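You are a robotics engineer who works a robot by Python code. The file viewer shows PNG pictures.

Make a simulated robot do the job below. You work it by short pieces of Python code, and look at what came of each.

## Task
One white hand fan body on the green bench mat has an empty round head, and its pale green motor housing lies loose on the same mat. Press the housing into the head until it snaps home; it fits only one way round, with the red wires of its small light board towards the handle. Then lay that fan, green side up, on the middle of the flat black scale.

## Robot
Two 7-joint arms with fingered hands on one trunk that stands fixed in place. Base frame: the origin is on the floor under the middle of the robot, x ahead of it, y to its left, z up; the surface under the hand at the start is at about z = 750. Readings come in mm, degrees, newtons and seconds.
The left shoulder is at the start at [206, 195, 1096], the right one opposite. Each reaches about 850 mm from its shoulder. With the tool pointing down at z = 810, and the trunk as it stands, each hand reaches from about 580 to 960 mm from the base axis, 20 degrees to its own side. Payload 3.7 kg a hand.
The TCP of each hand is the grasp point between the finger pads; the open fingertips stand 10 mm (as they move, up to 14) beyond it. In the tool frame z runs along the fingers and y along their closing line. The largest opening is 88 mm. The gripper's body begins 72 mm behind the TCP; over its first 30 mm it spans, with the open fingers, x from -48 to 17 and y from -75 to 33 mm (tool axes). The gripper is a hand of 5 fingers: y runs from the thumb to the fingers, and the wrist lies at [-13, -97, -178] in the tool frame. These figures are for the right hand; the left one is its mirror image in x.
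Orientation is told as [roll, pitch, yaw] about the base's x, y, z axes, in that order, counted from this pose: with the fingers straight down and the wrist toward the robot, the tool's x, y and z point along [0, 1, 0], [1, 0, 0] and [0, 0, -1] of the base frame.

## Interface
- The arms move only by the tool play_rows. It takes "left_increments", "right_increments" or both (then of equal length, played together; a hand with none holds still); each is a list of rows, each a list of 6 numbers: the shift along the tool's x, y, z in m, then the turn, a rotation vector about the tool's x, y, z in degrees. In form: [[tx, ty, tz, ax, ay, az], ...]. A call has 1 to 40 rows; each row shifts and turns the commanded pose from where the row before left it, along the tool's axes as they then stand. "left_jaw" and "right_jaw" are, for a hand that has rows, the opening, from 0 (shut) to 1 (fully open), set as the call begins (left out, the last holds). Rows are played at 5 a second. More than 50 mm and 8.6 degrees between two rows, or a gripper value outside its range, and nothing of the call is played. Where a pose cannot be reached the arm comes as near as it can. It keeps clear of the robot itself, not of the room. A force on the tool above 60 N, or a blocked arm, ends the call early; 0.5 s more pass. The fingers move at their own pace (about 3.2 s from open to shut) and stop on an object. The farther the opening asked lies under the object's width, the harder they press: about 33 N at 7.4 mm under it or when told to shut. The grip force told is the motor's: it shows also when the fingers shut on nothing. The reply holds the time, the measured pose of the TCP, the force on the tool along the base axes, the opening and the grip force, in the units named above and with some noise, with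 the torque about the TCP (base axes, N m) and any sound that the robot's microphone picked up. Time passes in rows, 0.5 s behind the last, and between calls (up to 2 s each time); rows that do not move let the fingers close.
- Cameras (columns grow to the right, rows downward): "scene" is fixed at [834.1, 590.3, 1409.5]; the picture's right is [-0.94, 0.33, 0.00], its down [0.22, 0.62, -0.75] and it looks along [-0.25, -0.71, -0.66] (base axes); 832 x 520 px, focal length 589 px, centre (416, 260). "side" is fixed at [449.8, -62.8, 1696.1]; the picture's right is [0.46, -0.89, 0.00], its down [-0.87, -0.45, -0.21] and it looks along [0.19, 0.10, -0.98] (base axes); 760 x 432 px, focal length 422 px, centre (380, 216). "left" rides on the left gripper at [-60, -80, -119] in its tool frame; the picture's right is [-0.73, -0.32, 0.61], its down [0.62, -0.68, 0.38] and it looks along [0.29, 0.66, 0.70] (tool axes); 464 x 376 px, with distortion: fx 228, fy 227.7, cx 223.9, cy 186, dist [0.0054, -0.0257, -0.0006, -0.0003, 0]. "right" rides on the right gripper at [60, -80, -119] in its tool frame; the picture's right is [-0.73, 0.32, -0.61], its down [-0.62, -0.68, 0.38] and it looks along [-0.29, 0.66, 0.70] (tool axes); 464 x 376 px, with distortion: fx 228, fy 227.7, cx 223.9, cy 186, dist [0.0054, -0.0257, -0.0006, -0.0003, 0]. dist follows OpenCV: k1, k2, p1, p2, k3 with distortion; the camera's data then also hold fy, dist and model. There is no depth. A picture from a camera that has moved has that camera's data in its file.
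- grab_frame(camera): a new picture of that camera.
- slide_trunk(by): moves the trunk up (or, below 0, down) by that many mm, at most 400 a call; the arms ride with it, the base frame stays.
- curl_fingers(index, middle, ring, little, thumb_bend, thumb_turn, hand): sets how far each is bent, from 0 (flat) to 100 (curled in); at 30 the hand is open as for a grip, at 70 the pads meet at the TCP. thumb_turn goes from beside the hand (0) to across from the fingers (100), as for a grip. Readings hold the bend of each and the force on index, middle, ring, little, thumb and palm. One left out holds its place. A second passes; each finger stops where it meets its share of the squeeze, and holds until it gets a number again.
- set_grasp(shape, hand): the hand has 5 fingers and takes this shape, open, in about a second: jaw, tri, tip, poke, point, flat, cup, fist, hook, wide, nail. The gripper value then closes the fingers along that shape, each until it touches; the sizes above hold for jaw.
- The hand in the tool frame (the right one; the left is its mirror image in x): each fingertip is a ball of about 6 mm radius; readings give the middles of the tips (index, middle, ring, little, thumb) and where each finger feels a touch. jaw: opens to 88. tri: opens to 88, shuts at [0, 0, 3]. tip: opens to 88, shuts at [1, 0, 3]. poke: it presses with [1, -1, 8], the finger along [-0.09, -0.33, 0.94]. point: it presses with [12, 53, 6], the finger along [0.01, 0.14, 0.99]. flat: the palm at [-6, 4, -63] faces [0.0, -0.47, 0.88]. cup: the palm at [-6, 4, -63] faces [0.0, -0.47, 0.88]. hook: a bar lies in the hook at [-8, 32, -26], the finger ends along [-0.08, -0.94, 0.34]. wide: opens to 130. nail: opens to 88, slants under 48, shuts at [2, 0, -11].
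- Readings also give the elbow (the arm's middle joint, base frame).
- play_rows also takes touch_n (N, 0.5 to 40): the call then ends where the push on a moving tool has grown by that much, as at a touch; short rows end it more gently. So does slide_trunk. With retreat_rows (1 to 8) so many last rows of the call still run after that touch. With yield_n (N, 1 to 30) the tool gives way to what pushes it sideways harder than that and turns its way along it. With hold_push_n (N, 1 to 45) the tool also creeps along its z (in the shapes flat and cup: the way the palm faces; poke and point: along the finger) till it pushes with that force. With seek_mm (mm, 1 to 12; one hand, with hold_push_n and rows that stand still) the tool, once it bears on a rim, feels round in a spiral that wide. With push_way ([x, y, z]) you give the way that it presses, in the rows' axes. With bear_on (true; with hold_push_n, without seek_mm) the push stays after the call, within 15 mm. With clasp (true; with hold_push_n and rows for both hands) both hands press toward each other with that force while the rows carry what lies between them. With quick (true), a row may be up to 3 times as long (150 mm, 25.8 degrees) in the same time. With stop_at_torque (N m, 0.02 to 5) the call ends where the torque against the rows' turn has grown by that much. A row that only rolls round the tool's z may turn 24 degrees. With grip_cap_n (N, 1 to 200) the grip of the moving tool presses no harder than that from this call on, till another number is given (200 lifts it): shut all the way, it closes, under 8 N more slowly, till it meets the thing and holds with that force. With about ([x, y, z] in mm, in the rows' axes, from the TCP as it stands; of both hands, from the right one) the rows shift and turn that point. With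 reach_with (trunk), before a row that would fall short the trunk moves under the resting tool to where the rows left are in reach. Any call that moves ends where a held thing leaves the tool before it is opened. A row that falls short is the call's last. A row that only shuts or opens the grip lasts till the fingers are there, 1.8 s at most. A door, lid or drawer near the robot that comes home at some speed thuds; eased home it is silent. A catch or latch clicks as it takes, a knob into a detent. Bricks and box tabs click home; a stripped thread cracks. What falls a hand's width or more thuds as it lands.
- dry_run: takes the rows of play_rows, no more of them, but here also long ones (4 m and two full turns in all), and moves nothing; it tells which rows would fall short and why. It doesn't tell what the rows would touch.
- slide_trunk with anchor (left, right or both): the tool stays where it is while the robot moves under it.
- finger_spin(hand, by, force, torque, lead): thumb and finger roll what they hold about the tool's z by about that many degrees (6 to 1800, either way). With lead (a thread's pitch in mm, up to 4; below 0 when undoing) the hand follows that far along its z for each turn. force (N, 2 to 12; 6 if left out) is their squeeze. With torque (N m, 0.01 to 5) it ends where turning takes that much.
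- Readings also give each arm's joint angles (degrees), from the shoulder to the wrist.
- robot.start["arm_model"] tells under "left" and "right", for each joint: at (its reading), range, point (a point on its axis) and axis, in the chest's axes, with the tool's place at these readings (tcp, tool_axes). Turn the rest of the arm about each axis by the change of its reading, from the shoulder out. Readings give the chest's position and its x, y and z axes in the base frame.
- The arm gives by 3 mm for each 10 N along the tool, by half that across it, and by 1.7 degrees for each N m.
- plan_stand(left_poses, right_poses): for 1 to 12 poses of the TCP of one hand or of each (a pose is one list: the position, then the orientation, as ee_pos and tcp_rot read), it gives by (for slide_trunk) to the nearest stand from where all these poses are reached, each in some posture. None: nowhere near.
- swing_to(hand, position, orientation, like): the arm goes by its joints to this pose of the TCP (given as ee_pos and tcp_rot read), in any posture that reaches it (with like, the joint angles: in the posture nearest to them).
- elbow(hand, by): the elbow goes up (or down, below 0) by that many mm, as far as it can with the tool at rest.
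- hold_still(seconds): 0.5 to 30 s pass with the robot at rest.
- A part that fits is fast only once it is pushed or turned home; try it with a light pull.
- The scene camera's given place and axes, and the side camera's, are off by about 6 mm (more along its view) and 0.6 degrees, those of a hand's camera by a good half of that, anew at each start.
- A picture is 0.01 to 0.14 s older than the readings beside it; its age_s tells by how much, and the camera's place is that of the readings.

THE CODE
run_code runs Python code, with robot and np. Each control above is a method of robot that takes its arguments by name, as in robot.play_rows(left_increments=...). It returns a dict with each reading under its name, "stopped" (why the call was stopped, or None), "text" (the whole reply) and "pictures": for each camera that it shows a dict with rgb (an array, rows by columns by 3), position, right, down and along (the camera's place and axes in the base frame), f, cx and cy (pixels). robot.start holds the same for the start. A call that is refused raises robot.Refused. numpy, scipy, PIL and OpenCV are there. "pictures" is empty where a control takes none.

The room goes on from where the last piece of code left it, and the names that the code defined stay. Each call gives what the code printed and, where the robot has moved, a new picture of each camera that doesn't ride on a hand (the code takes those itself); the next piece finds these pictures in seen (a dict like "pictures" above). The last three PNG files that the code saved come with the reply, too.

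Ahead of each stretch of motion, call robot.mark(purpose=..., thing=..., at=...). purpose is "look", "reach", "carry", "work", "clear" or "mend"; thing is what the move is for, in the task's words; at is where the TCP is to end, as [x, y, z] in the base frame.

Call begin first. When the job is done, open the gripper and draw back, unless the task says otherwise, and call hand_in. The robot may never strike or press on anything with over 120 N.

Request:
begin()

```text
The code runs in /workdir/runs/start0.
time: 0.0
left_ee_pos: [539.5, 271.7, 963.6]
left_tcp_rot: [-0.1, 0.2, -0.1]
left_contact_force: [0.7, 0.8, 0.4]
left_moment: [-0.01, 0.0, 0.0]
left_opening: 87.9
left_grip_force: 0.0
left_shape: jaw
left_bend: [30.0, 30.0, 30.0, 30.0, 30.0, 97.0]
left_finger forces: [0.1, 0.0, 0.0, 0.0, 0.0, 0.0]
left_fingertips: [[-5.5, 48.6, 1.8], [8.9, 49.2, 3.3], [23.2, 49.7, -0.3], [36.1, 47.7, -15.9], [-0.5, -49.9, 0.7]]
left_joint angles: [54.8, 62.5, -0.5, 143.8, 61.4, -102.2, 47.3]
left_elbow: [293.7, 490.7, 964.4]
right_ee_pos: [539.8, -257.1, 1039.5]
right_tcp_rot: [0.1, 0.0, 0.0]
right_contact_force: [0.4, -0.3, 0.5]
right_moment: [-0.02, -0.01, 0.0]
right_opening: 87.6
right_grip_force: 0.0
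right_shape: jaw
right_bend: [30.0, 30.0, 30.0, 30.0, 30.0, 97.0]
right_finger forces: [0.0, 0.0, 0.0, 0.0, 0.0, 0.1]
right_fingertips: [[3.8, 48.7, 1.8], [-8.9, 50.1, 3.0], [-23.5, 49.5, 0.1], [-36.2, 48.7, -15.9], [-0.2, -50.3, 0.7]]
right_joint angles: [87.4, 67.3, -20.5, 140.1, -104.7, 105.9, -124.3]
right_elbow: [337.1, -499.4, 1043.6]
trunk travel left (down, up): [-122.0, 293.0]
chest position: [189.1, 0.5, 1107.4]
chest axes: [[0.8472, -0.0002, -0.5313], [0.0002, 1.0, 0.0], [0.5313, -0.0001, 0.8472]]
at 0 s; pictures: scene, side
```

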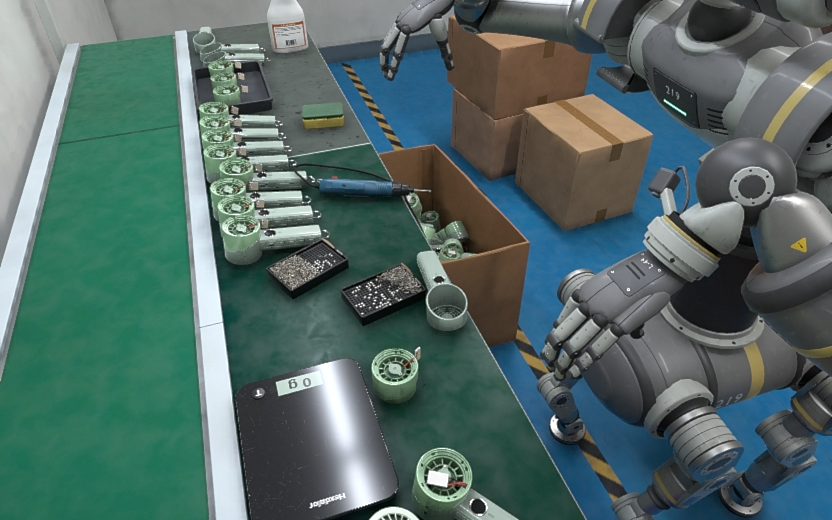

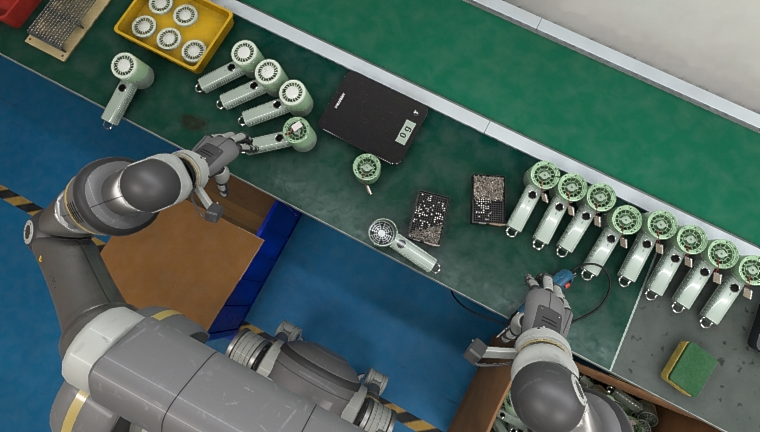

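```python
from PIL import Image
import cv2, json
print(robot.start.keys())
P=robot.start['pictures']
for k,v in P.items():
    print(k,{a:(b if a!='rgb' else b.shape) for a,b in v.items()})
def crop(pic,box,s,name):
    im=Image.fromarray(np.asarray(pic['rgb'] if isinstance(pic,dict) else pic).astype(np.uint8)).crop(box)
    im=im.resize((im.width*s,im.height*s),Image.BICUBIC); im.save(name)
crop(P['scene'],(350,235,510,415),6,'a.png')
crop(P['side'],(330,135,460,285),7,'b.png')
crop(P['scene'],(380,420,540,520),6,'c.png')
print(robot.start['arm_model'])
```

```text
dict_keys(['stopped', 'text', 'time', 'left_ee_pos', 'left_tcp_rot', 'left_contact_force', 'left_moment', 'left_opening', 'left_grip_force', 'left_shape', 'left_bend', 'left_finger forces', 'left_fingertips', 'left_joint angles', 'left_elbow', 'right_ee_pos', 'right_tcp_rot', 'right_contact_force', 'right_moment', 'right_opening', 'right_grip_force', 'right_shape', 'right_bend', 'right_finger forces', 'right_fingertips', 'right_joint angles', 'right_elbow', 'trunk travel left (down, up)', 'chest position', 'chest axes', 'pictures', 'arm_model'])
scene {'position': array([ 834.1,  590.3, 1409.5]), 'right': array([-0.9434,  0.3316,  0.    ]), 'down': array([ 0.2181,  0.6206, -0.7532]), 'along': array([-0.2497, -0.7106, -0.6578]), 'f': 588.7, 'cx': 416.0, 'cy': 260.0, 'age_s': 0.044, 'rgb': (520, 832, 3)}
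right {'position': array([ 460.2, -196.3, 1158.5]), 'right': array([ 0.3223, -0.7258,  0.6077]), 'down': array([-0.6823, -0.6231, -0.3824]), 'along': array([ 0.6562, -0.2914, -0.6961]), 'f': 228.0, 'cx': 223.9, 'cy': 186.0, 'fy': 227.7, 'dist': array([ 0.0054, -0.0257, -0.0006, -0.0003,  0.    ]), 'model': 'radial', 'age_s': 0.018, 'rgb': (376, 464, 3)}
left {'position': array([ 459.2,  211.4, 1082.7]), 'right': array([-0.3244, -0.7267, -0.6056]), 'down': array([-0.6816,  0.6235, -0.383 ]), 'along': array([ 0.6559,  0.2886, -0.6975]), 'f': 228.0, 'cx': 223.9, 'cy': 186.0, 'fy': 227.7, 'dist': array([ 0.0054, -0.0257, -0.0006, -0.0003,  0.    ]), 'model': 'radial', 'age_s': 0.015, 'rgb': (376, 464, 3)}
side {'position': array([ 449.8,  -62.8, 1696.1]), 'right': array([ 0.4622, -0.8868,  0.    ]), 'down': array([-0.8671, -0.4519, -0.2096]), 'along': array([ 0.1859,  0.0969, -0.9778]), 'f': 422.0, 'cx': 380.0, 'cy': 216.0, 'age_s': 0.023, 'rgb': (432, 760, 3)}
{'left': {'at': [54.83, 62.49, -0.52, 143.81, 61.38, -102.23, 47.32], 'range': [[-66.0, 170.0], [-23.0, 147.0], [-147.0, 147.0], [2.0, 144.0], [-164.0, 164.0], [-115.0, 115.0], [-172.0, 172.0]], 'point': [[20.0, 125.0, 0.0], [20.0, 195.0, 0.0], [57.7, 283.5, -26.6], [163.1, 490.0, -64.2], [187.8, 435.0, 19.1], [196.0, 285.0, 164.2], [247.3, 285.0, 144.5]], 'axis': [[0.0, -1.0, 0.0], [0.576, 0.0, 0.8175], [-0.3776, -0.8869, 0.2661], [0.7198, -0.4619, -0.5183], [-0.0392, 0.7183, -0.6946], [-0.2636, -0.678, -0.6862], [-0.9337, 0.0005, 0.3582]], 'slides': [False, False, False, False, False, False, False], 'tcp': [372.4, 272.3, 64.8], 'tool_axes': [[0.0004, 1.0, -0.0003], [0.8479, -0.0002, 0.5301], [0.5301, -0.0005, -0.8479]]}, 'right': {'at': [87.43, 67.32, -20.51, 140.08, -104.7, 105.85, -124.34], 'range': [[-66.0, 170.0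], [-23.0, 147.0], [-147.0, 147.0], [2.0, 144.0], [-164.0, 164.0], [-115.0, 115.0], [-172.0, 172.0]], 'point': [[20.0, -125.0, 0.0], [20.0, -195.0, 0.0], [58.5, -287.1, -1.7], [159.1, -498.0, 21.9], [168.9, -434.6, 102.2], [156.1, -268.7, 228.4], [207.5, -268.7, 208.8]], 'axis': [[0.0, -1.0, 0.0], [-0.0448, 0.0, -0.999], [0.3852, -0.9227, -0.0173], [-0.8476, -0.3612, 0.3887], [-0.0613, 0.7943, 0.6044], [-0.2946, 0.5642, -0.7713], [0.9341, -0.0002, -0.3569]], 'slides': [False, False, False, False, False, False, False], 'tcp': [332.7, -256.1, 129.2], 'tool_axes': [[0.0002, 1.0, 0.0], [0.8472, -0.0002, 0.5312], [0.5312, -0.0002, -0.8472]]}}
at 0 s; pictures: a.png, b.png, c.png
```

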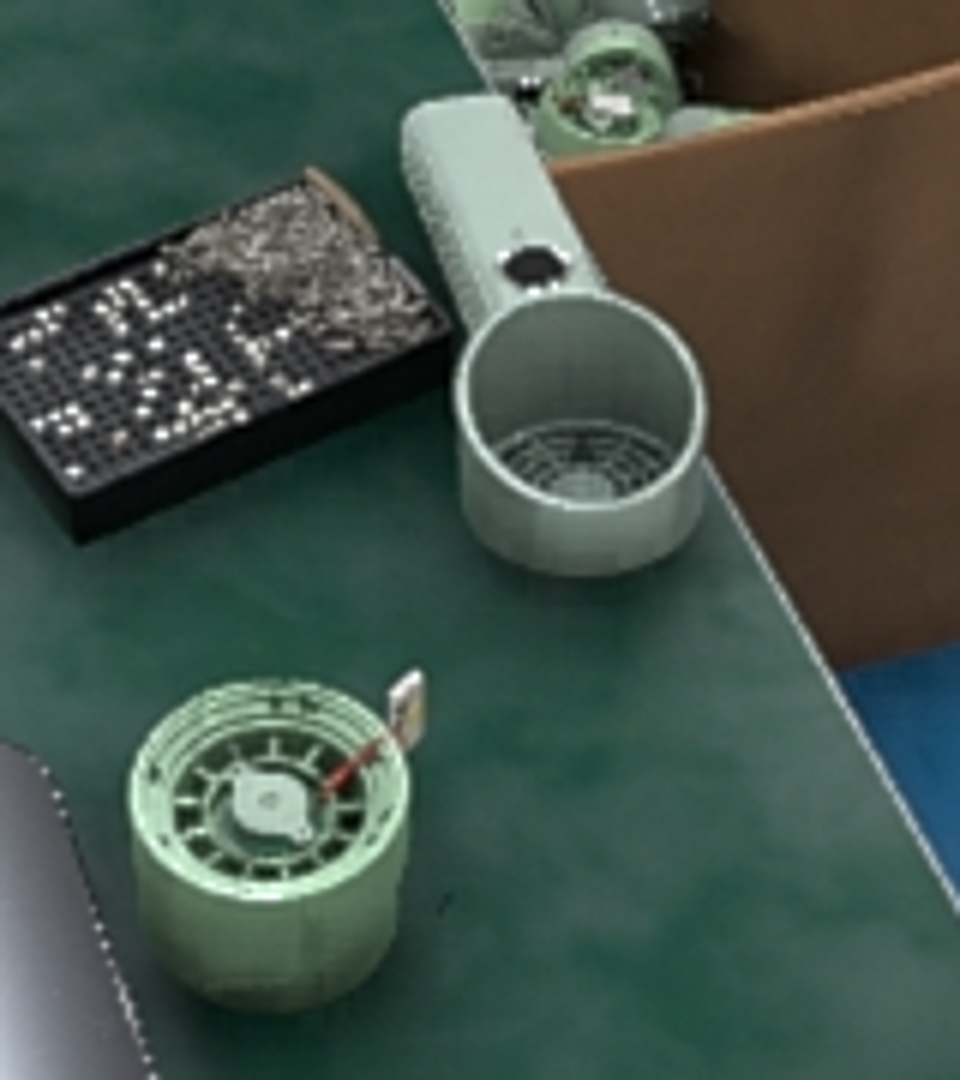

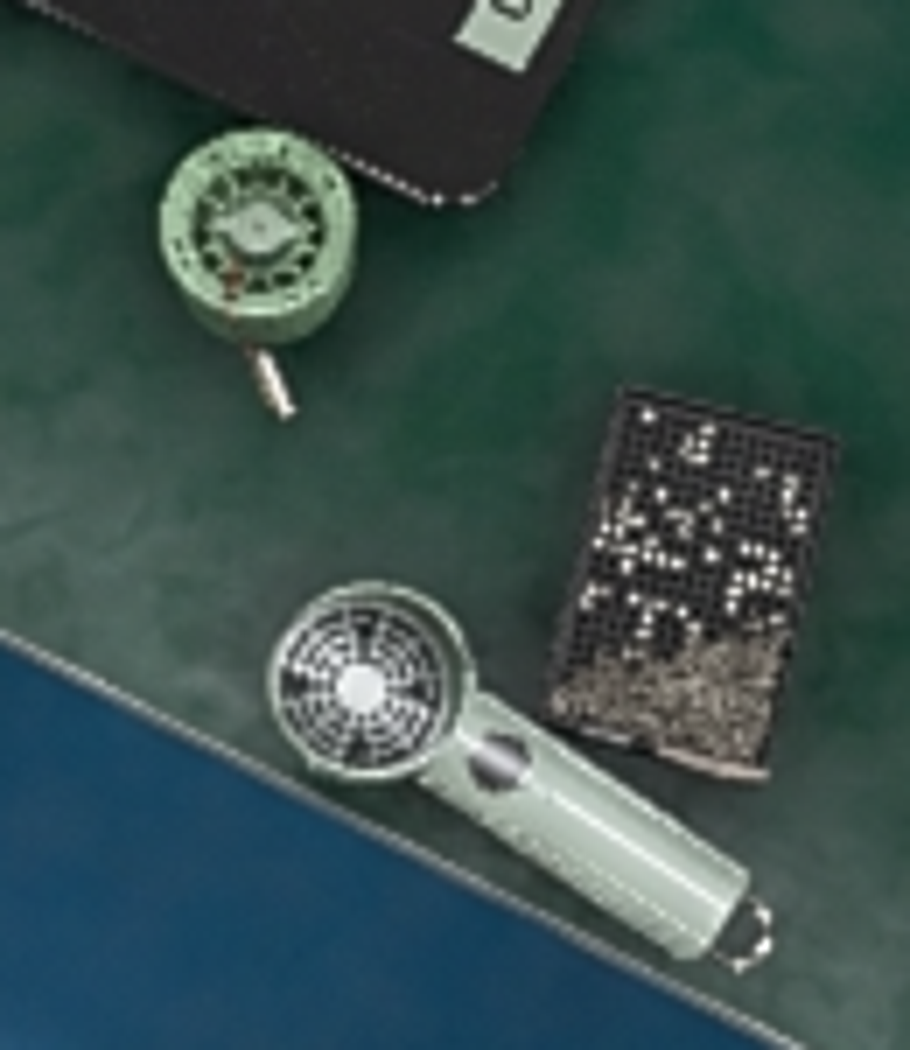

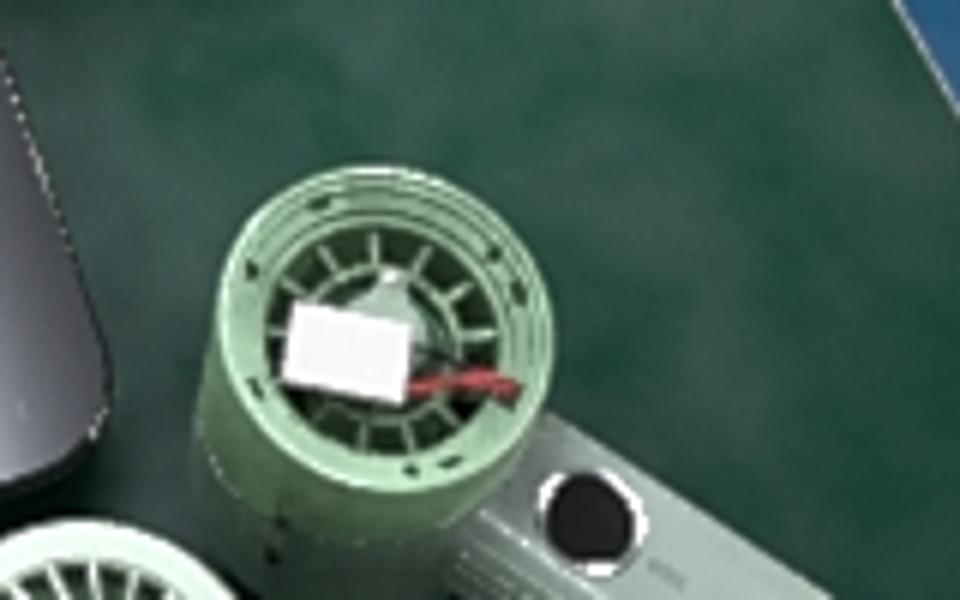

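```python
crop(P['left'],(0,0,464,376),2,'a.png')
crop(P['right'],(0,0,464,376),2,'b.png')
crop(P['scene'],(190,130,350,280),6,'c.png')
```

```text
at 0 s; pictures: a.png, b.png, c.png
```

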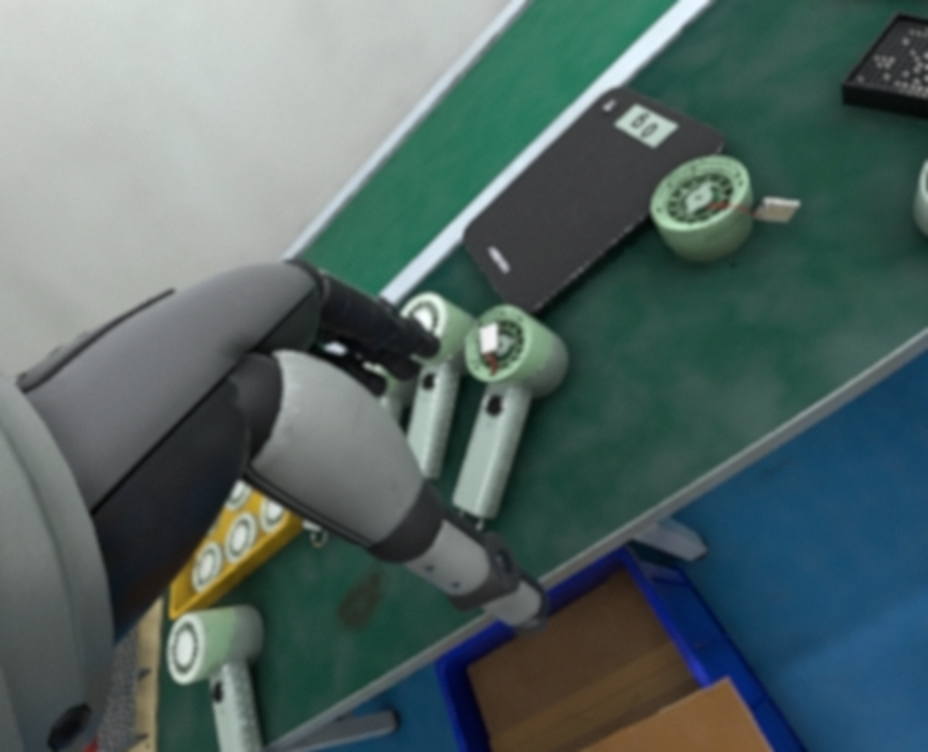

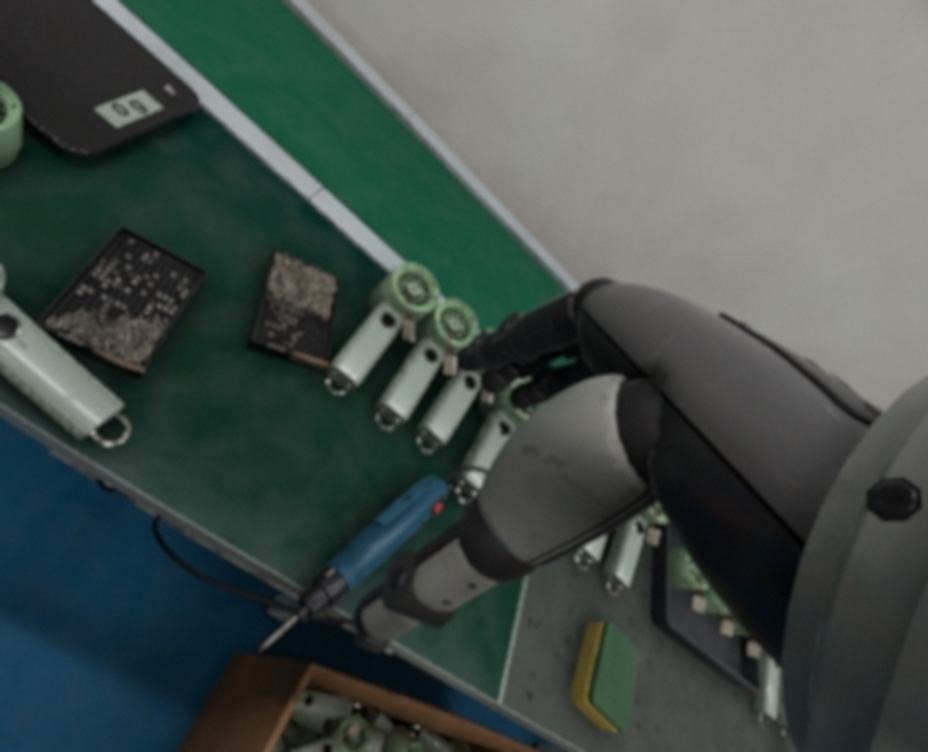

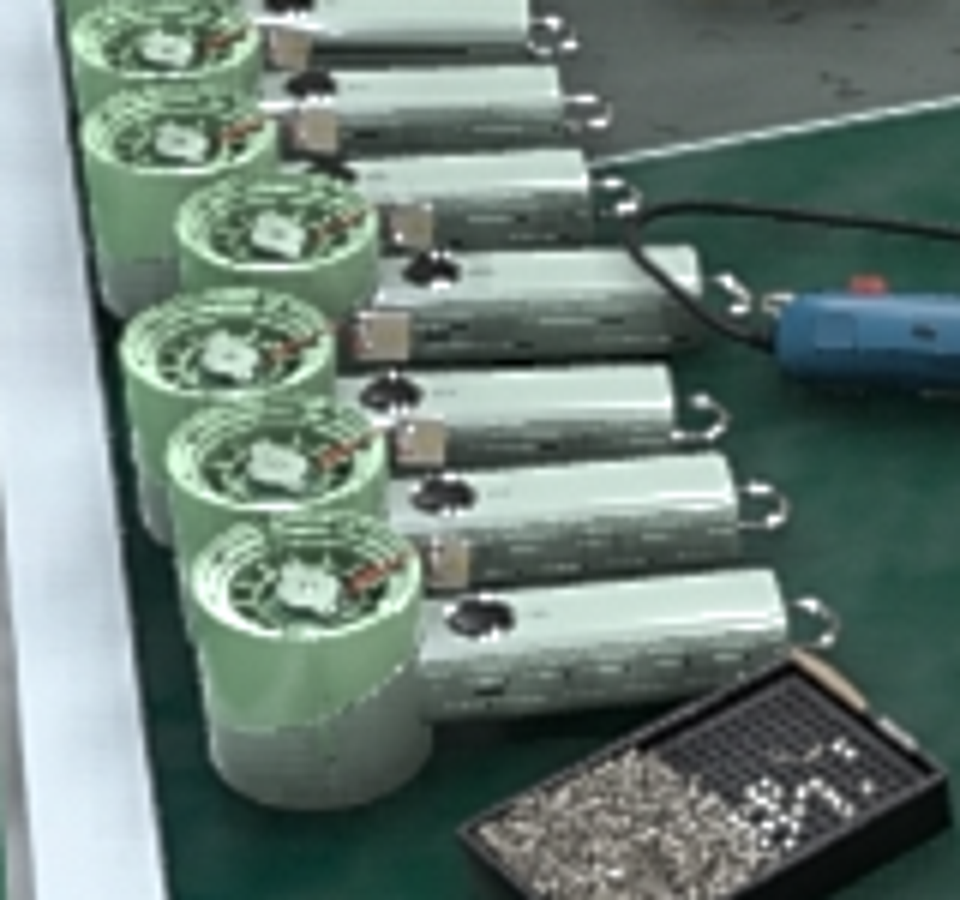

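```python
def avg(cam,n=8):
    fs=[]
    for i in range(n):
        r=robot.grab_frame(camera=cam)
        p=r['pictures'][cam]
        fs.append(p['rgb'].astype(float))
    q=dict(p); q['rgb']=np.mean(fs,0)
    return q
A={c:avg(c) for c in ['scene','side','left','right']}
def crop(pic,box,s,name=None,gain=1.0,gamma=1.0):
    a=np.asarray(pic['rgb'] if isinstance(pic,dict) else pic).astype(np.float32)
    a=a[box[1]:box[3],box[0]:box[2]]
    a=cv2.resize(a,None,fx=s,fy=s,interpolation=cv2.INTER_CUBIC)
    a=255*np.clip(a*gain/255,0,1)**gamma
    a=a.astype(np.uint8)
    if name: Image.fromarray(a).save(name)
    return a
crop(A['scene'],(360,335,440,415),12,'a.png',gamma=0.8)
crop(A['scene'],(405,243,485,338),11,'b.png',gamma=0.8)
crop(A['left'],(315,65,410,140),10,'c.png',gamma=0.8)
r=robot.grab_frame(camera='side'); print(r['text'][:300])
```

```text
taken
at 0 s; pictures: a.png, b.png, c.png
```

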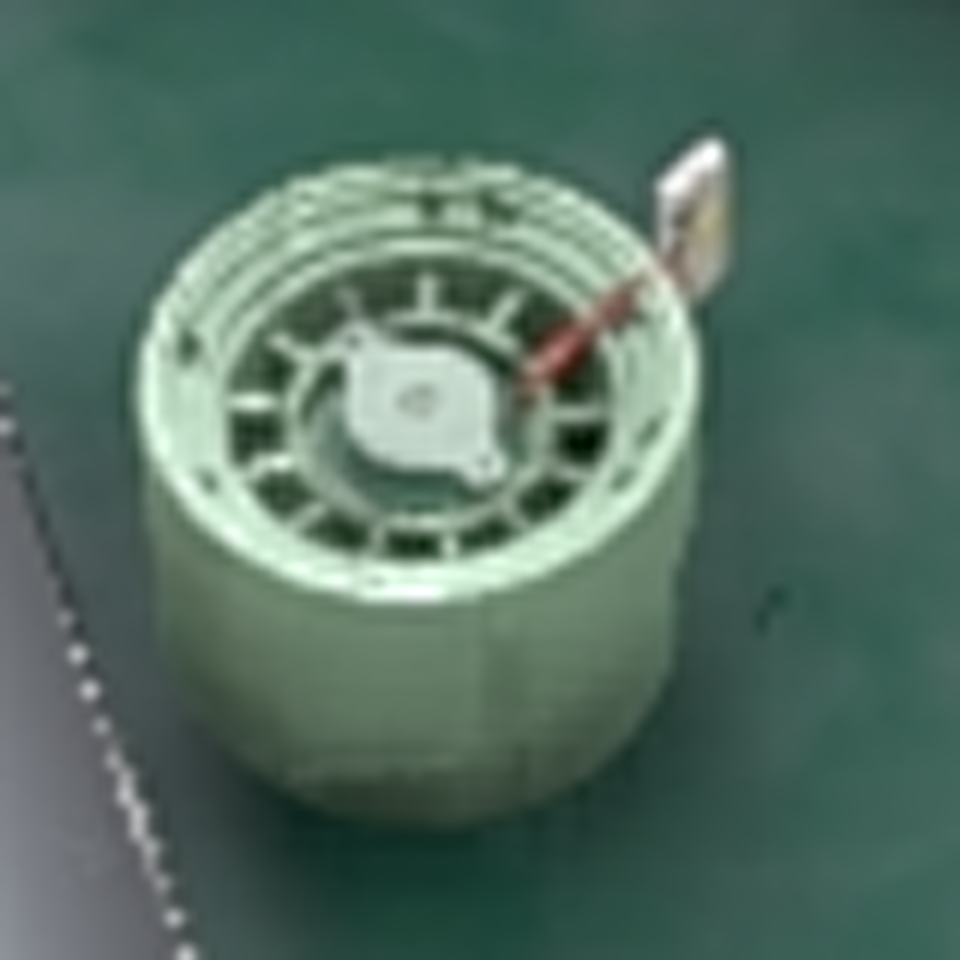

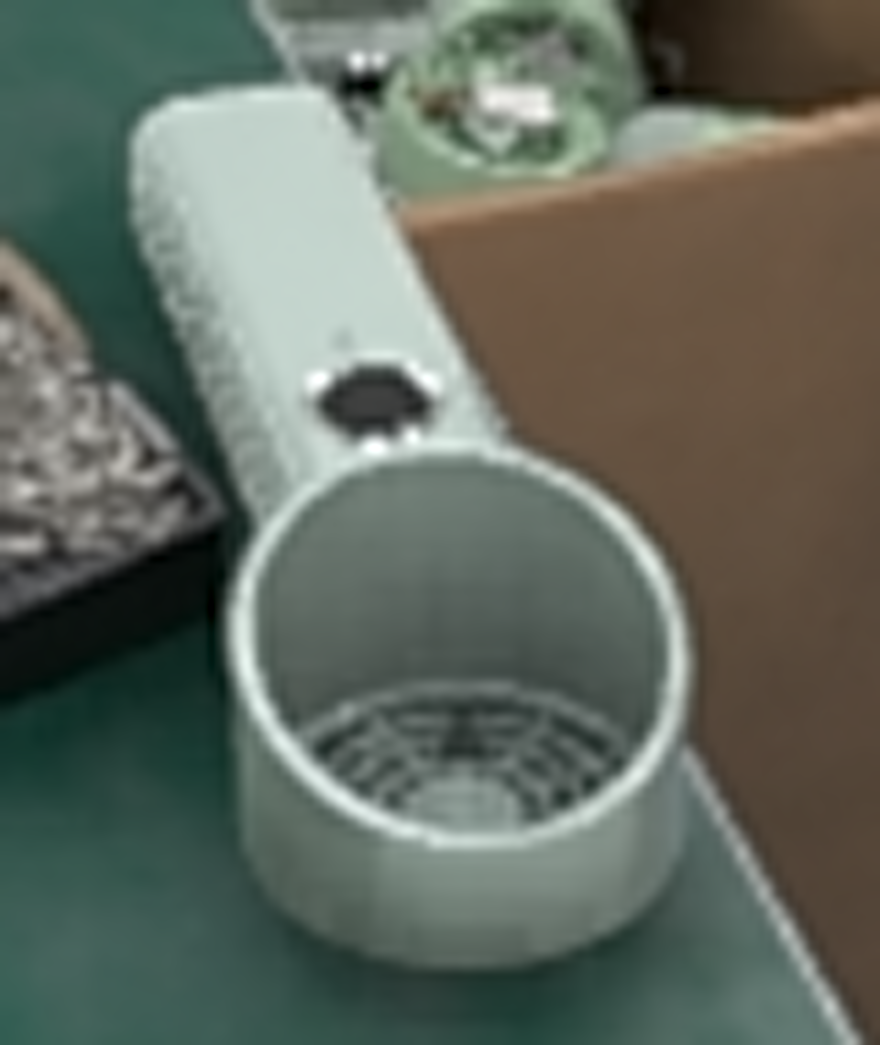

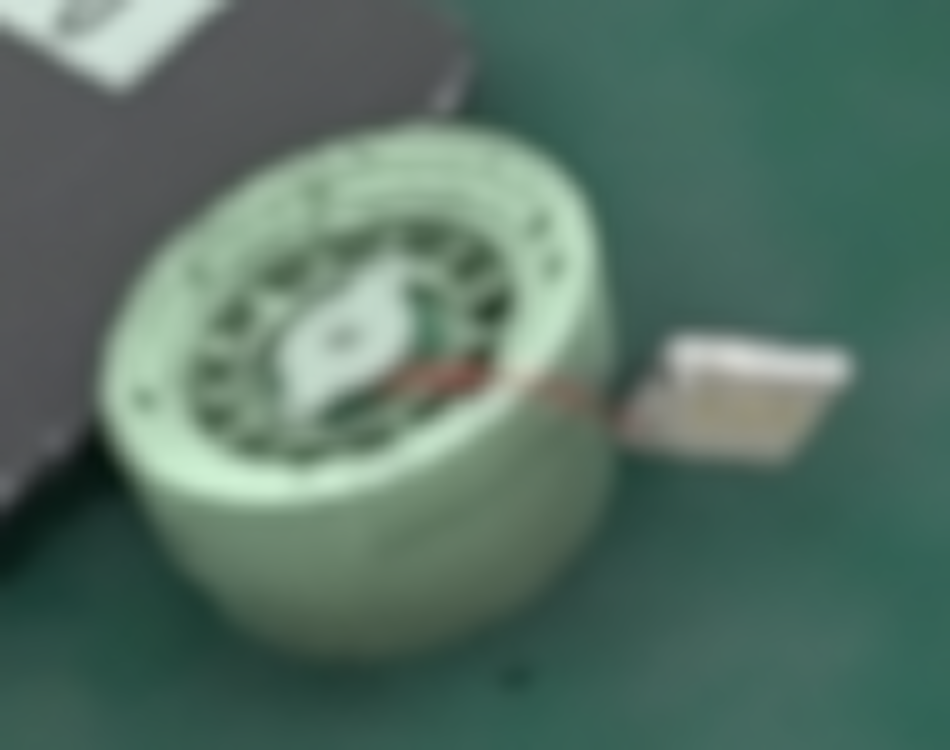

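```python
from scipy.spatial.transform import Rotation as Rot
from scipy.optimize import least_squares
def camR(p): 
    M=np.array([p['right'],p['down'],p['along']],float)
    u,s,vt=np.linalg.svd(M); return u@vt
def proj(p,X):
    X=np.atleast_2d(np.asarray(X,float))
    c=(X-p['position'])@camR(p).T
    x=c[:,0]/c[:,2]; y=c[:,1]/c[:,2]
    if 'dist' in p:
        k1,k2,p1,p2,k3=p['dist']; r2=x*x+y*y
        f=1+k1*r2+k2*r2**2+k3*r2**3
        x,y=x*f+2*p1*x*y+p2*(r2+2*x*x), y*f+p1*(r2+2*y*y)+2*p2*x*y
    return np.stack([p['cx']+p['f']*x,p['cy']+p.get('fy',p['f'])*y],1)
def ray(p,uv):
    x=(uv[0]-p['cx'])/p['f']; y=(uv[1]-p['cy'])/p.get('fy',p['f'])
    if 'dist' in p:
        K=np.array([[p['f'],0,p['cx']],[0,p['fy'],p['cy']],[0,0,1]])
        x,y=cv2.undistortPoints(np.array([[uv]],float),K,np.array(p['dist']))[0,0]
    d=camR(p).T@np.array([x,y,1]); return d/np.linalg.norm(d)
def onz(p,uv,z):
    d=ray(p,uv); return p['position']+d*(z-p['position'][2])/d[2]
def tri(obs):
    M=np.zeros((3,3)); b=np.zeros(3)
    for p,uv in obs:
        d=ray(p,uv); Q=np.eye(3)-np.outer(d,d); M+=Q; b+=Q@p['position']
    X=np.linalg.solve(M,b)
    return X,[np.round(proj(p,X)[0]-uv,1) for p,uv in obs]
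np.set_printoptions(precision=2,suppress=True)
crop(A['side'],(345,145,395,200),16,'a.png',gamma=0.8)
crop(A['side'],(360,210,450,280),11,'b.png',gamma=0.8)
crop(A['side'],(310,60,440,175),8,'c.png',gamma=0.6)
print(tri([(A['scene'],(360+420/12,335+402/12)),(A['left'],(315+34.5,65+33.7)),(A['side'],(330+260/7,135+225/7))]))
print(tri([(A['scene'],(360+420/12,335+402/12)),(A['left'],(315+34.5,65+33.7))]))
print(tri([(A['scene'],(405+375/11,243+400/11)),(A['side'],(330+499/7,135+762/7)),(A['right'],(4,163))]))
```

```text
(array([701.98, 104.29, 788.83]), [array([-6.3, -5.9]), array([-4.8,  5.6]), array([-1.2,  2.7])])
(array([698.31, 103.78, 787.61]), [array([-3.8, -6.3]), array([-2.6,  7. ])])
(array([583.59, -42.87, 775.18]), [array([-6.4, -0.2]), array([-1.2,  3.1]), array([-4.6, -1.6])])
at 0 s; pictures: a.png, b.png, c.png
```

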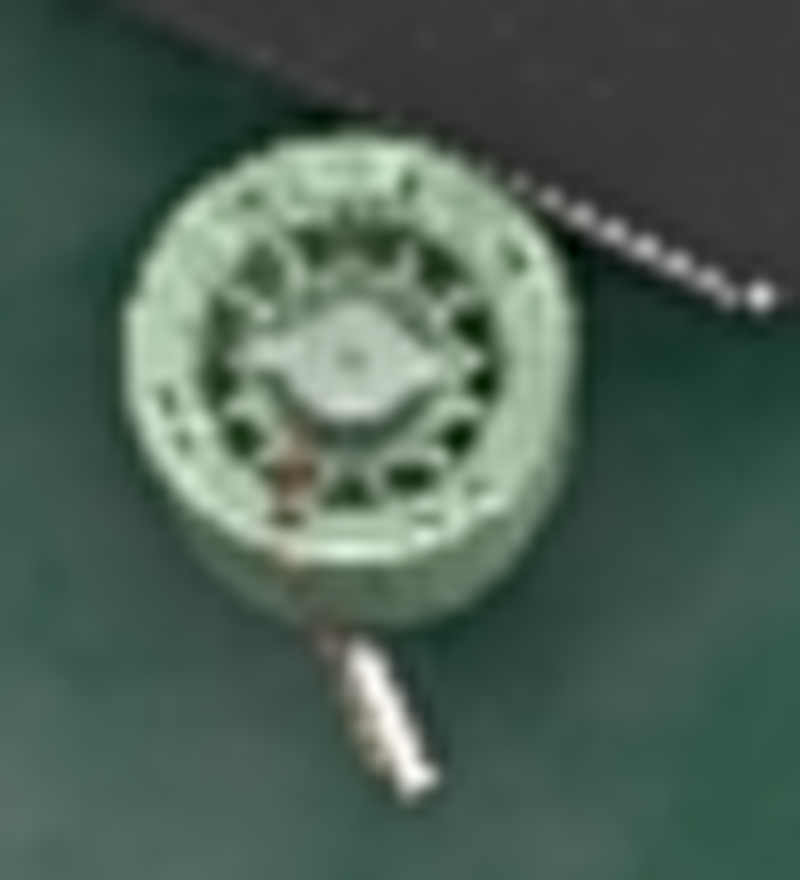

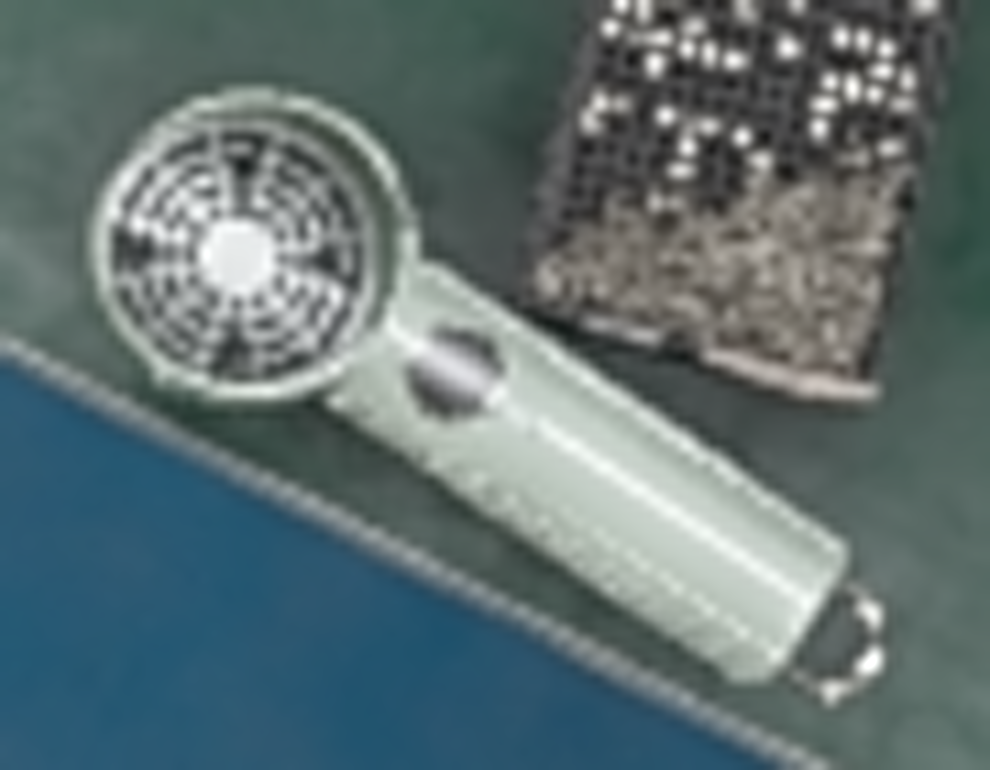

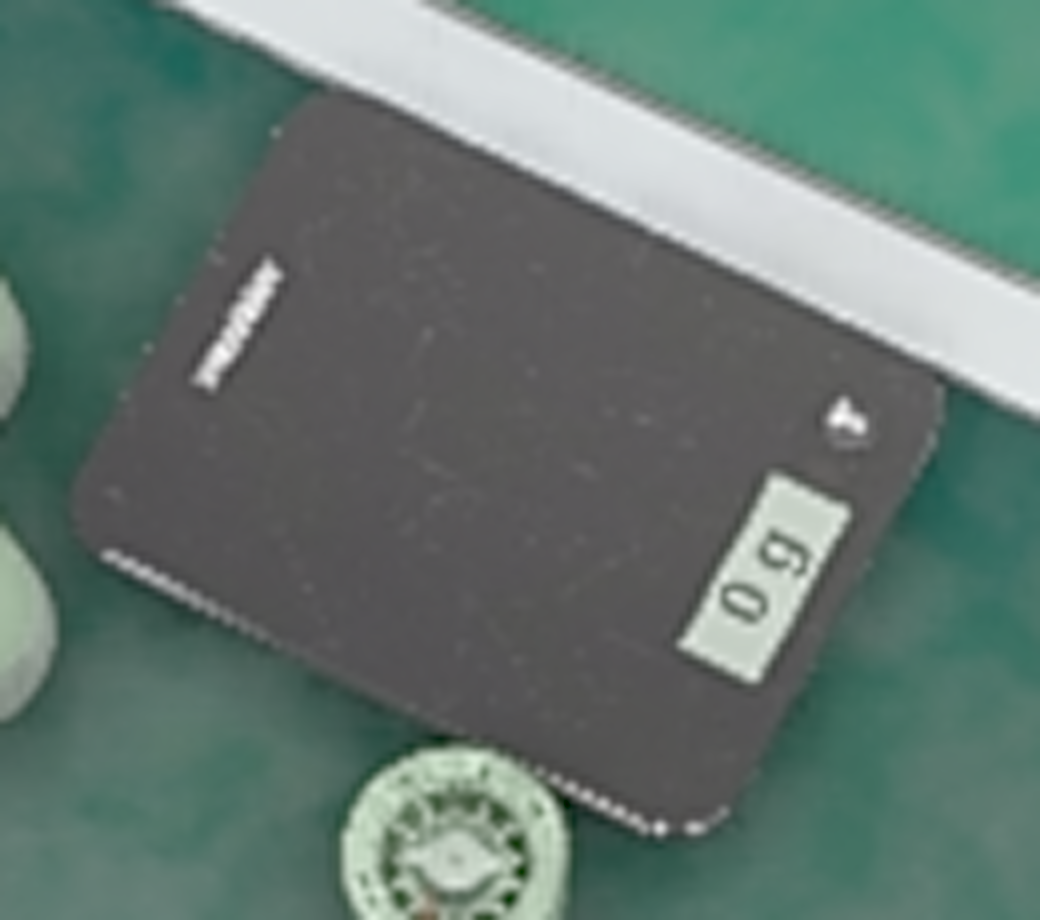

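```python
def gcrop(pic,box,s,name=None,gamma=0.7,step=10,pts=None,gain=1.0):
    a=crop(pic,box,s,None,gain=gain,gamma=gamma).copy()
    for u in range((box[0]//step+1)*step,box[2],step):
        X=int((u-box[0])*s); cv2.line(a,(X,0),(X,10),(255,255,0),1); cv2.putText(a,str(u),(X-12,22),0,0.4,(255,255,0),1)
    for v in range((box[1]//step+1)*step,box[3],step):
        Y=int((v-box[1])*s); cv2.line(a,(0,Y),(10,Y),(255,255,0),1); cv2.putText(a,str(v),(12,Y+4),0,0.4,(255,255,0),1)
    if pts is not None:
        cols=[(255,0,0),(0,0,255),(255,0,255),(255,160,0),(0,255,255)]
        if not isinstance(pts,list): pts=[pts]
        for i,pp in enumerate(pts):
            for u,v in pp:
                cv2.circle(a,(int(round((u-box[0])*s)),int(round((v-box[1])*s))),2 if len(pp)<20 else 1,cols[i%5],-1)
    if name: Image.fromarray(a).save(name)
    return a
gcrop(A['scene'],(230,345,410,520),6,'a.png')
gcrop(A['left'],(220,30,380,200),6,'b.png')
gcrop(A['right'],(0,20,190,230),5,'c.png')
```

```text
at 0 s; pictures: a.png, b.png, c.png
```

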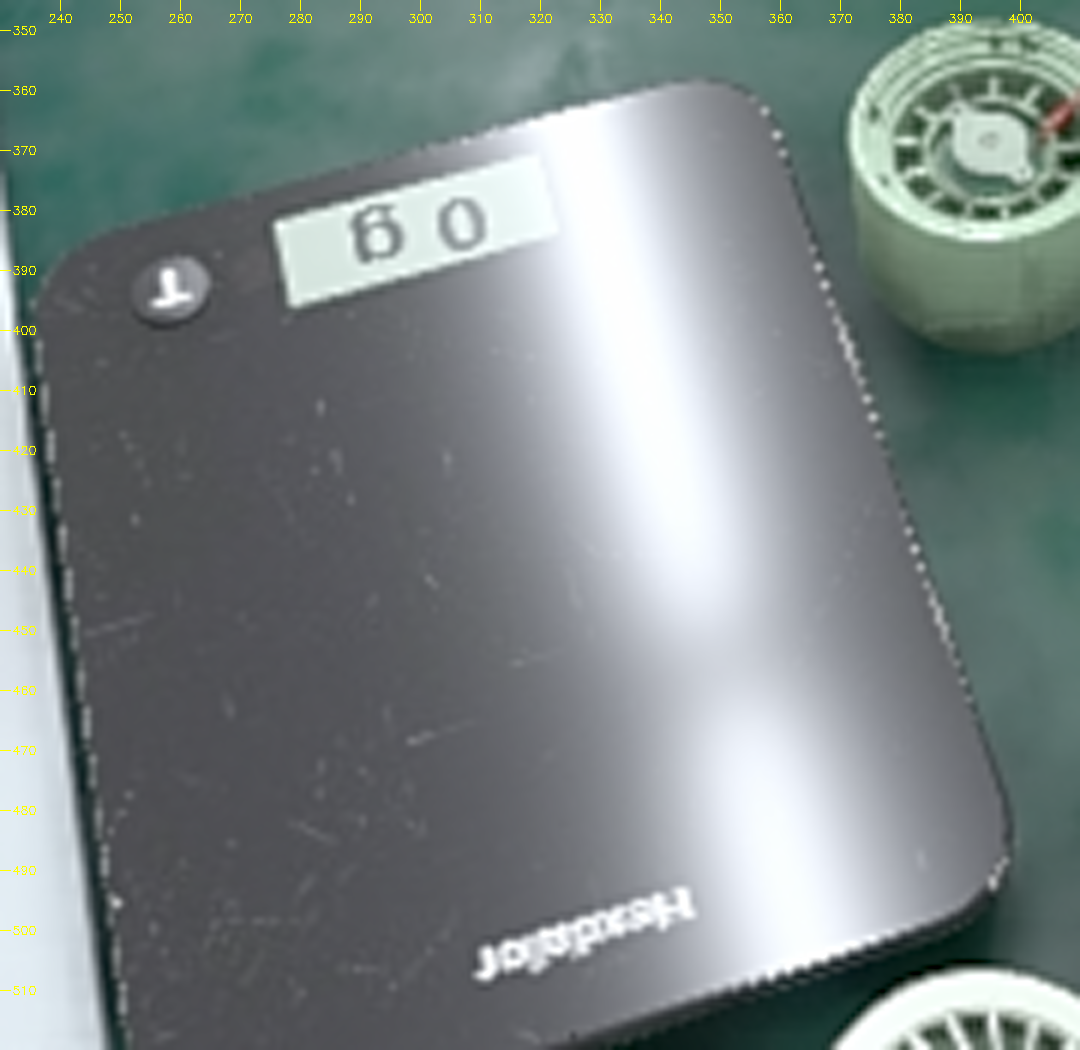

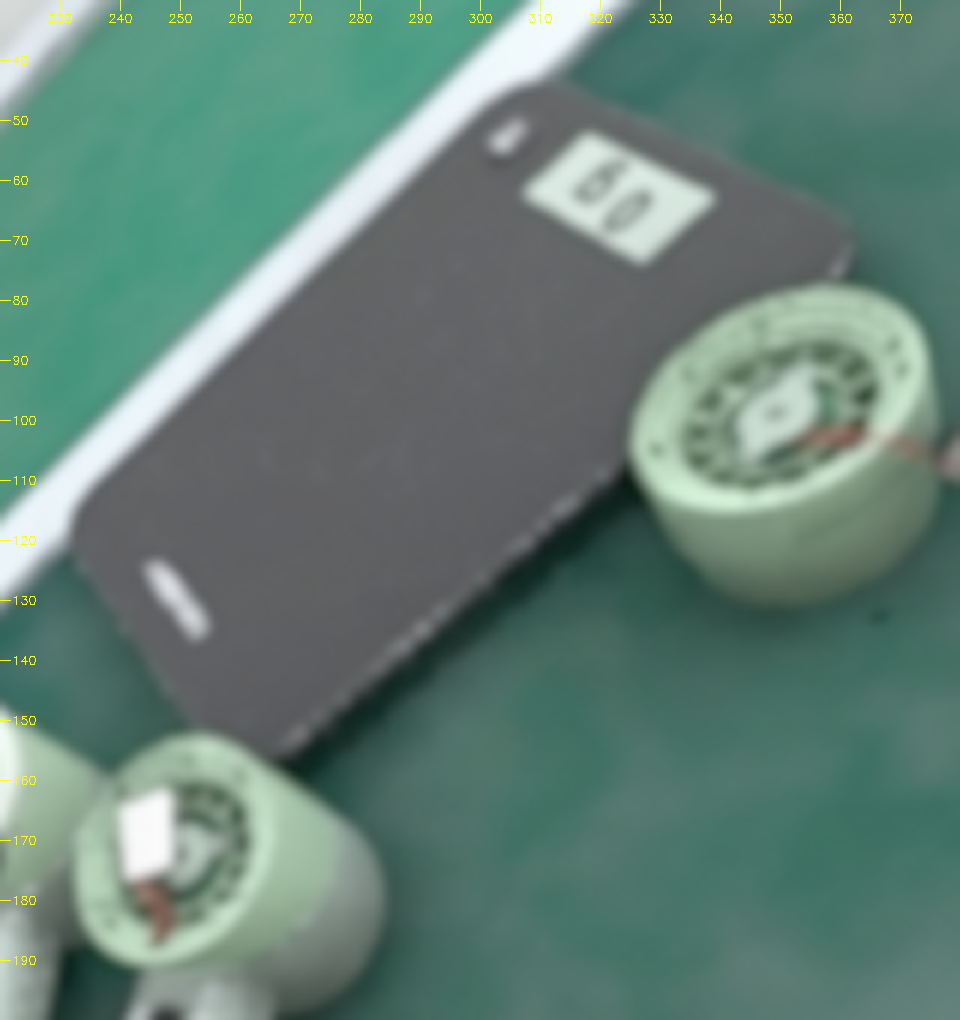

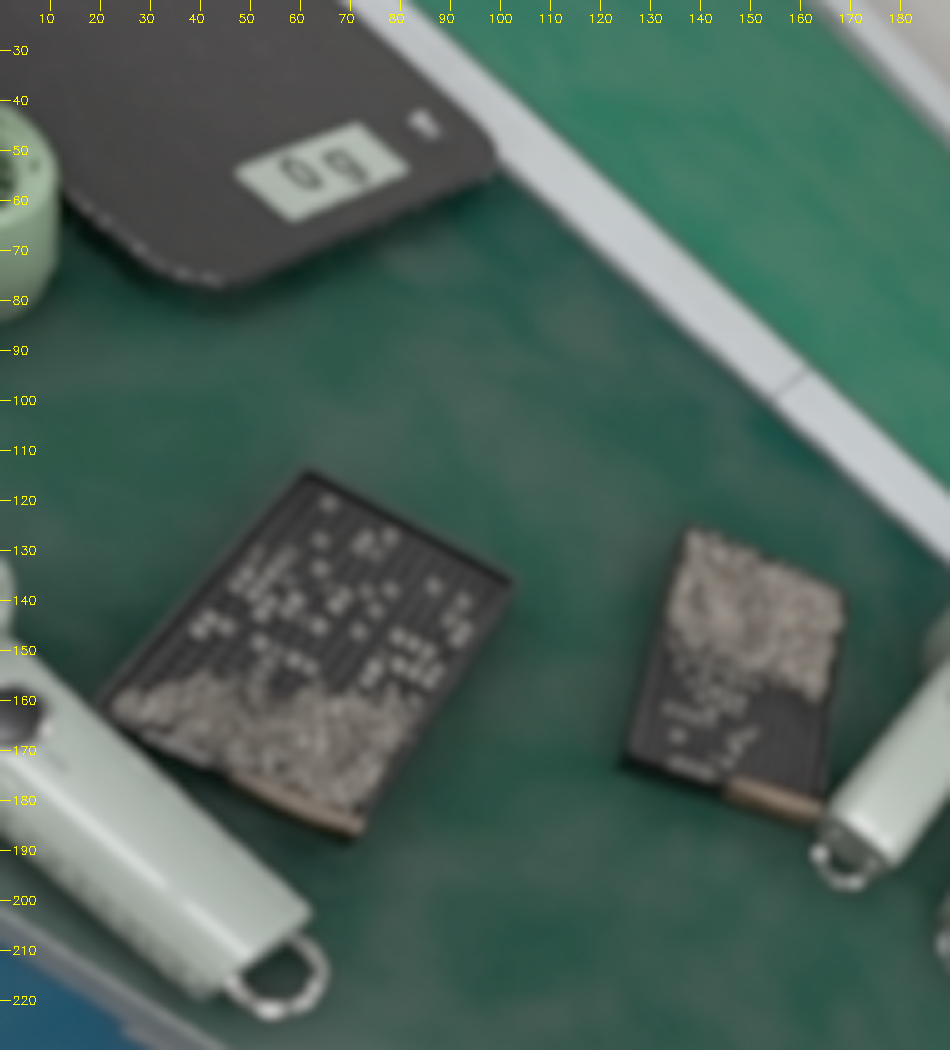

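```python
R0=np.array([[0,1,0],[1,0,0],[0,0,-1]],float).T
def Rof(rpy): return Rot.from_euler('xyz',rpy,degrees=True).as_matrix()@R0
def rpyof(R): return Rot.from_matrix(R@R0.T).as_euler('xyz',degrees=True)
def tips(r,h): return np.array(r[h+'_ee_pos'])+np.array(r[h+'_fingertips'])@Rof(r[h+'_tcp_rot']).T
S=robot.start
TL=tips(S,'left'); TR=tips(S,'right')
a=gcrop(A['scene'],(525,320,605,410),6,pts=proj(A['scene'],TL))
b=gcrop(A['scene'],(375,5,465,95),6,pts=proj(A['scene'],TR))
Image.fromarray(np.hstack([a,b])).save('a.png')
a=gcrop(A['side'],(195,120,275,210),6,pts=proj(A['side'],TL))
b=gcrop(A['side'],(490,260,580,350),6,pts=proj(A['side'],TR))
Image.fromarray(np.hstack([a,b])).save('b.png')
a=gcrop(A['left'],(150,130,300,330),4,pts=proj(A['left'],TL))
b=gcrop(A['right'],(160,130,310,330),4,pts=proj(A['right'],TR))
Image.fromarray(np.hstack([a,b])).save('c.png')
print(proj(A['scene'],TL),proj(A['scene'],TR),proj(A['side'],TL),proj(A['side'],TR))
```

```text
[[541.1  342.8 ]
 [547.41 354.57]
 [554.77 363.27]
 [566.18 362.4 ]
 [628.85 321.29]] [[384.79  66.84]
 [381.55  64.56]
 [379.15  59.14]
 [376.88  46.03]
 [443.83  56.68]] [[256.1  153.66]
 [249.81 150.26]
 [242.72 145.92]
 [233.29 140.48]
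 [225.   198.24]] [[531.04 283.3 ]
 [538.71 286.37]
 [548.04 291.1 ]
 [559.88 295.2 ]
 [507.58 343.86]]
at 0 s; pictures: a.png, b.png, c.png
```

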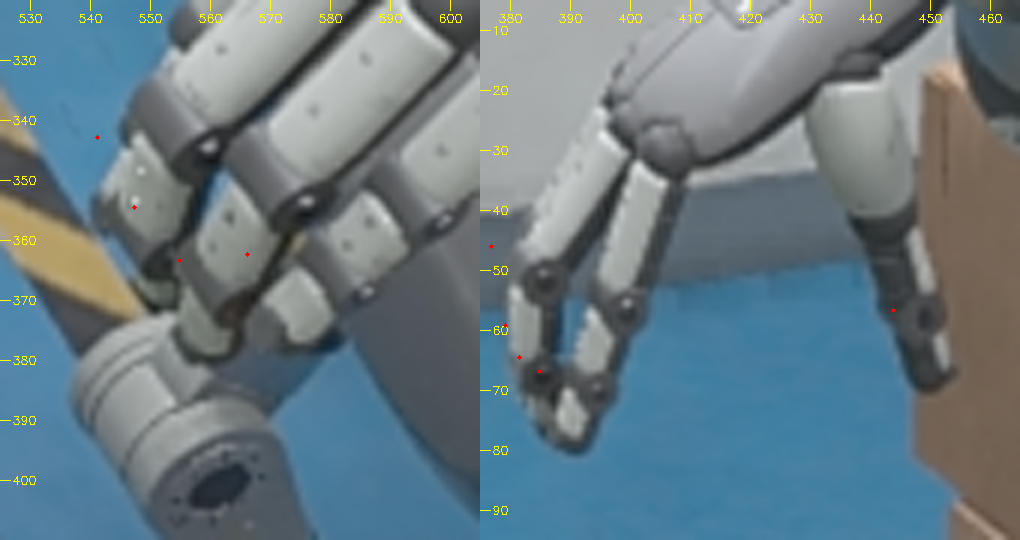

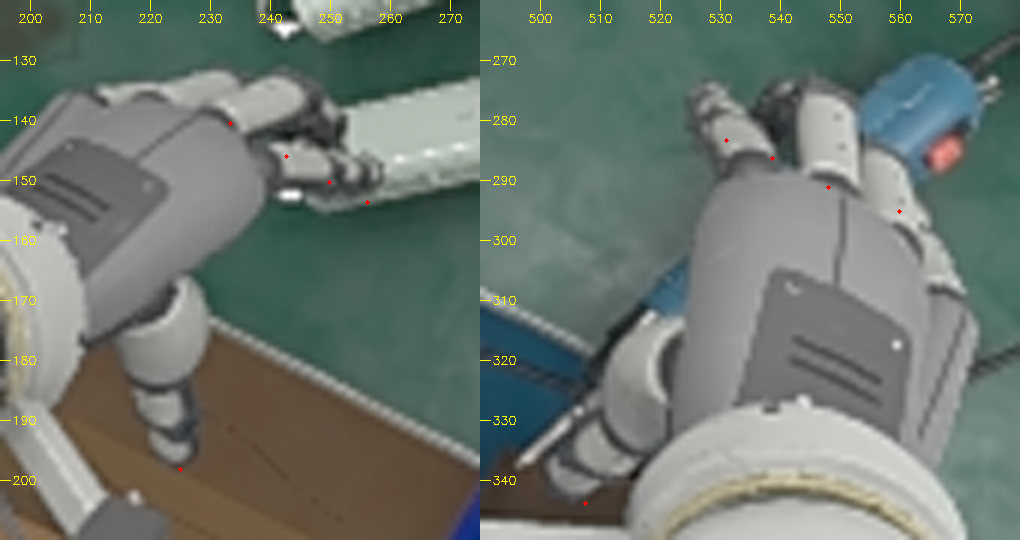

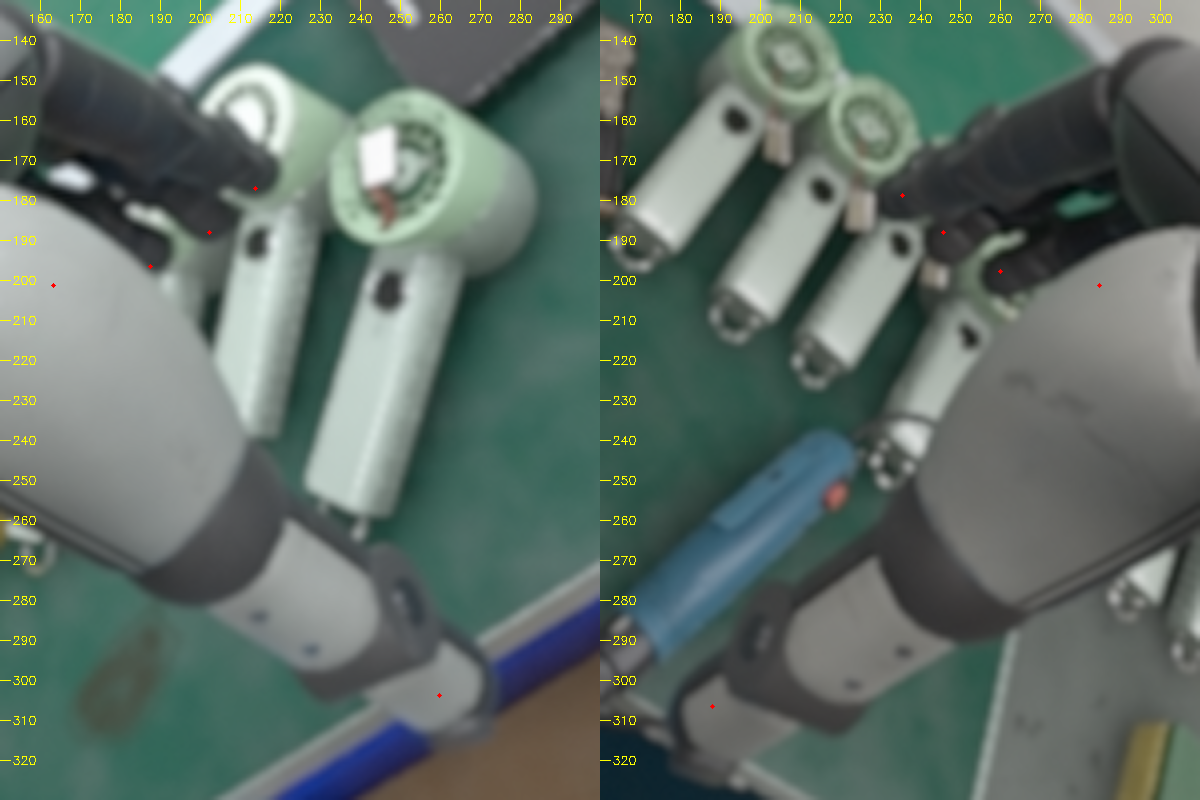

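```python
gcrop(A['side'],(470,110,670,300),5,'a.png')
gcrop(A['side'],(200,30,360,170),6,'b.png')
a=gcrop(A['scene'],(190,300,240,350),10)
b=gcrop(A['scene'],(295,90,355,140),10)
c=gcrop(A['side'],(655,335,725,410),7)
d=gcrop(A['right'],(275,301,335,376),7)
im=np.zeros((1030,1100,3),np.uint8); im[:500,:500]=a; im[:500,500:1100]=b; im[500:1025,:490]=c; im[500:1025,500:920]=d
Image.fromarray(im).save('c.png')
```

```text
at 0 s; pictures: a.png, b.png, c.png
```

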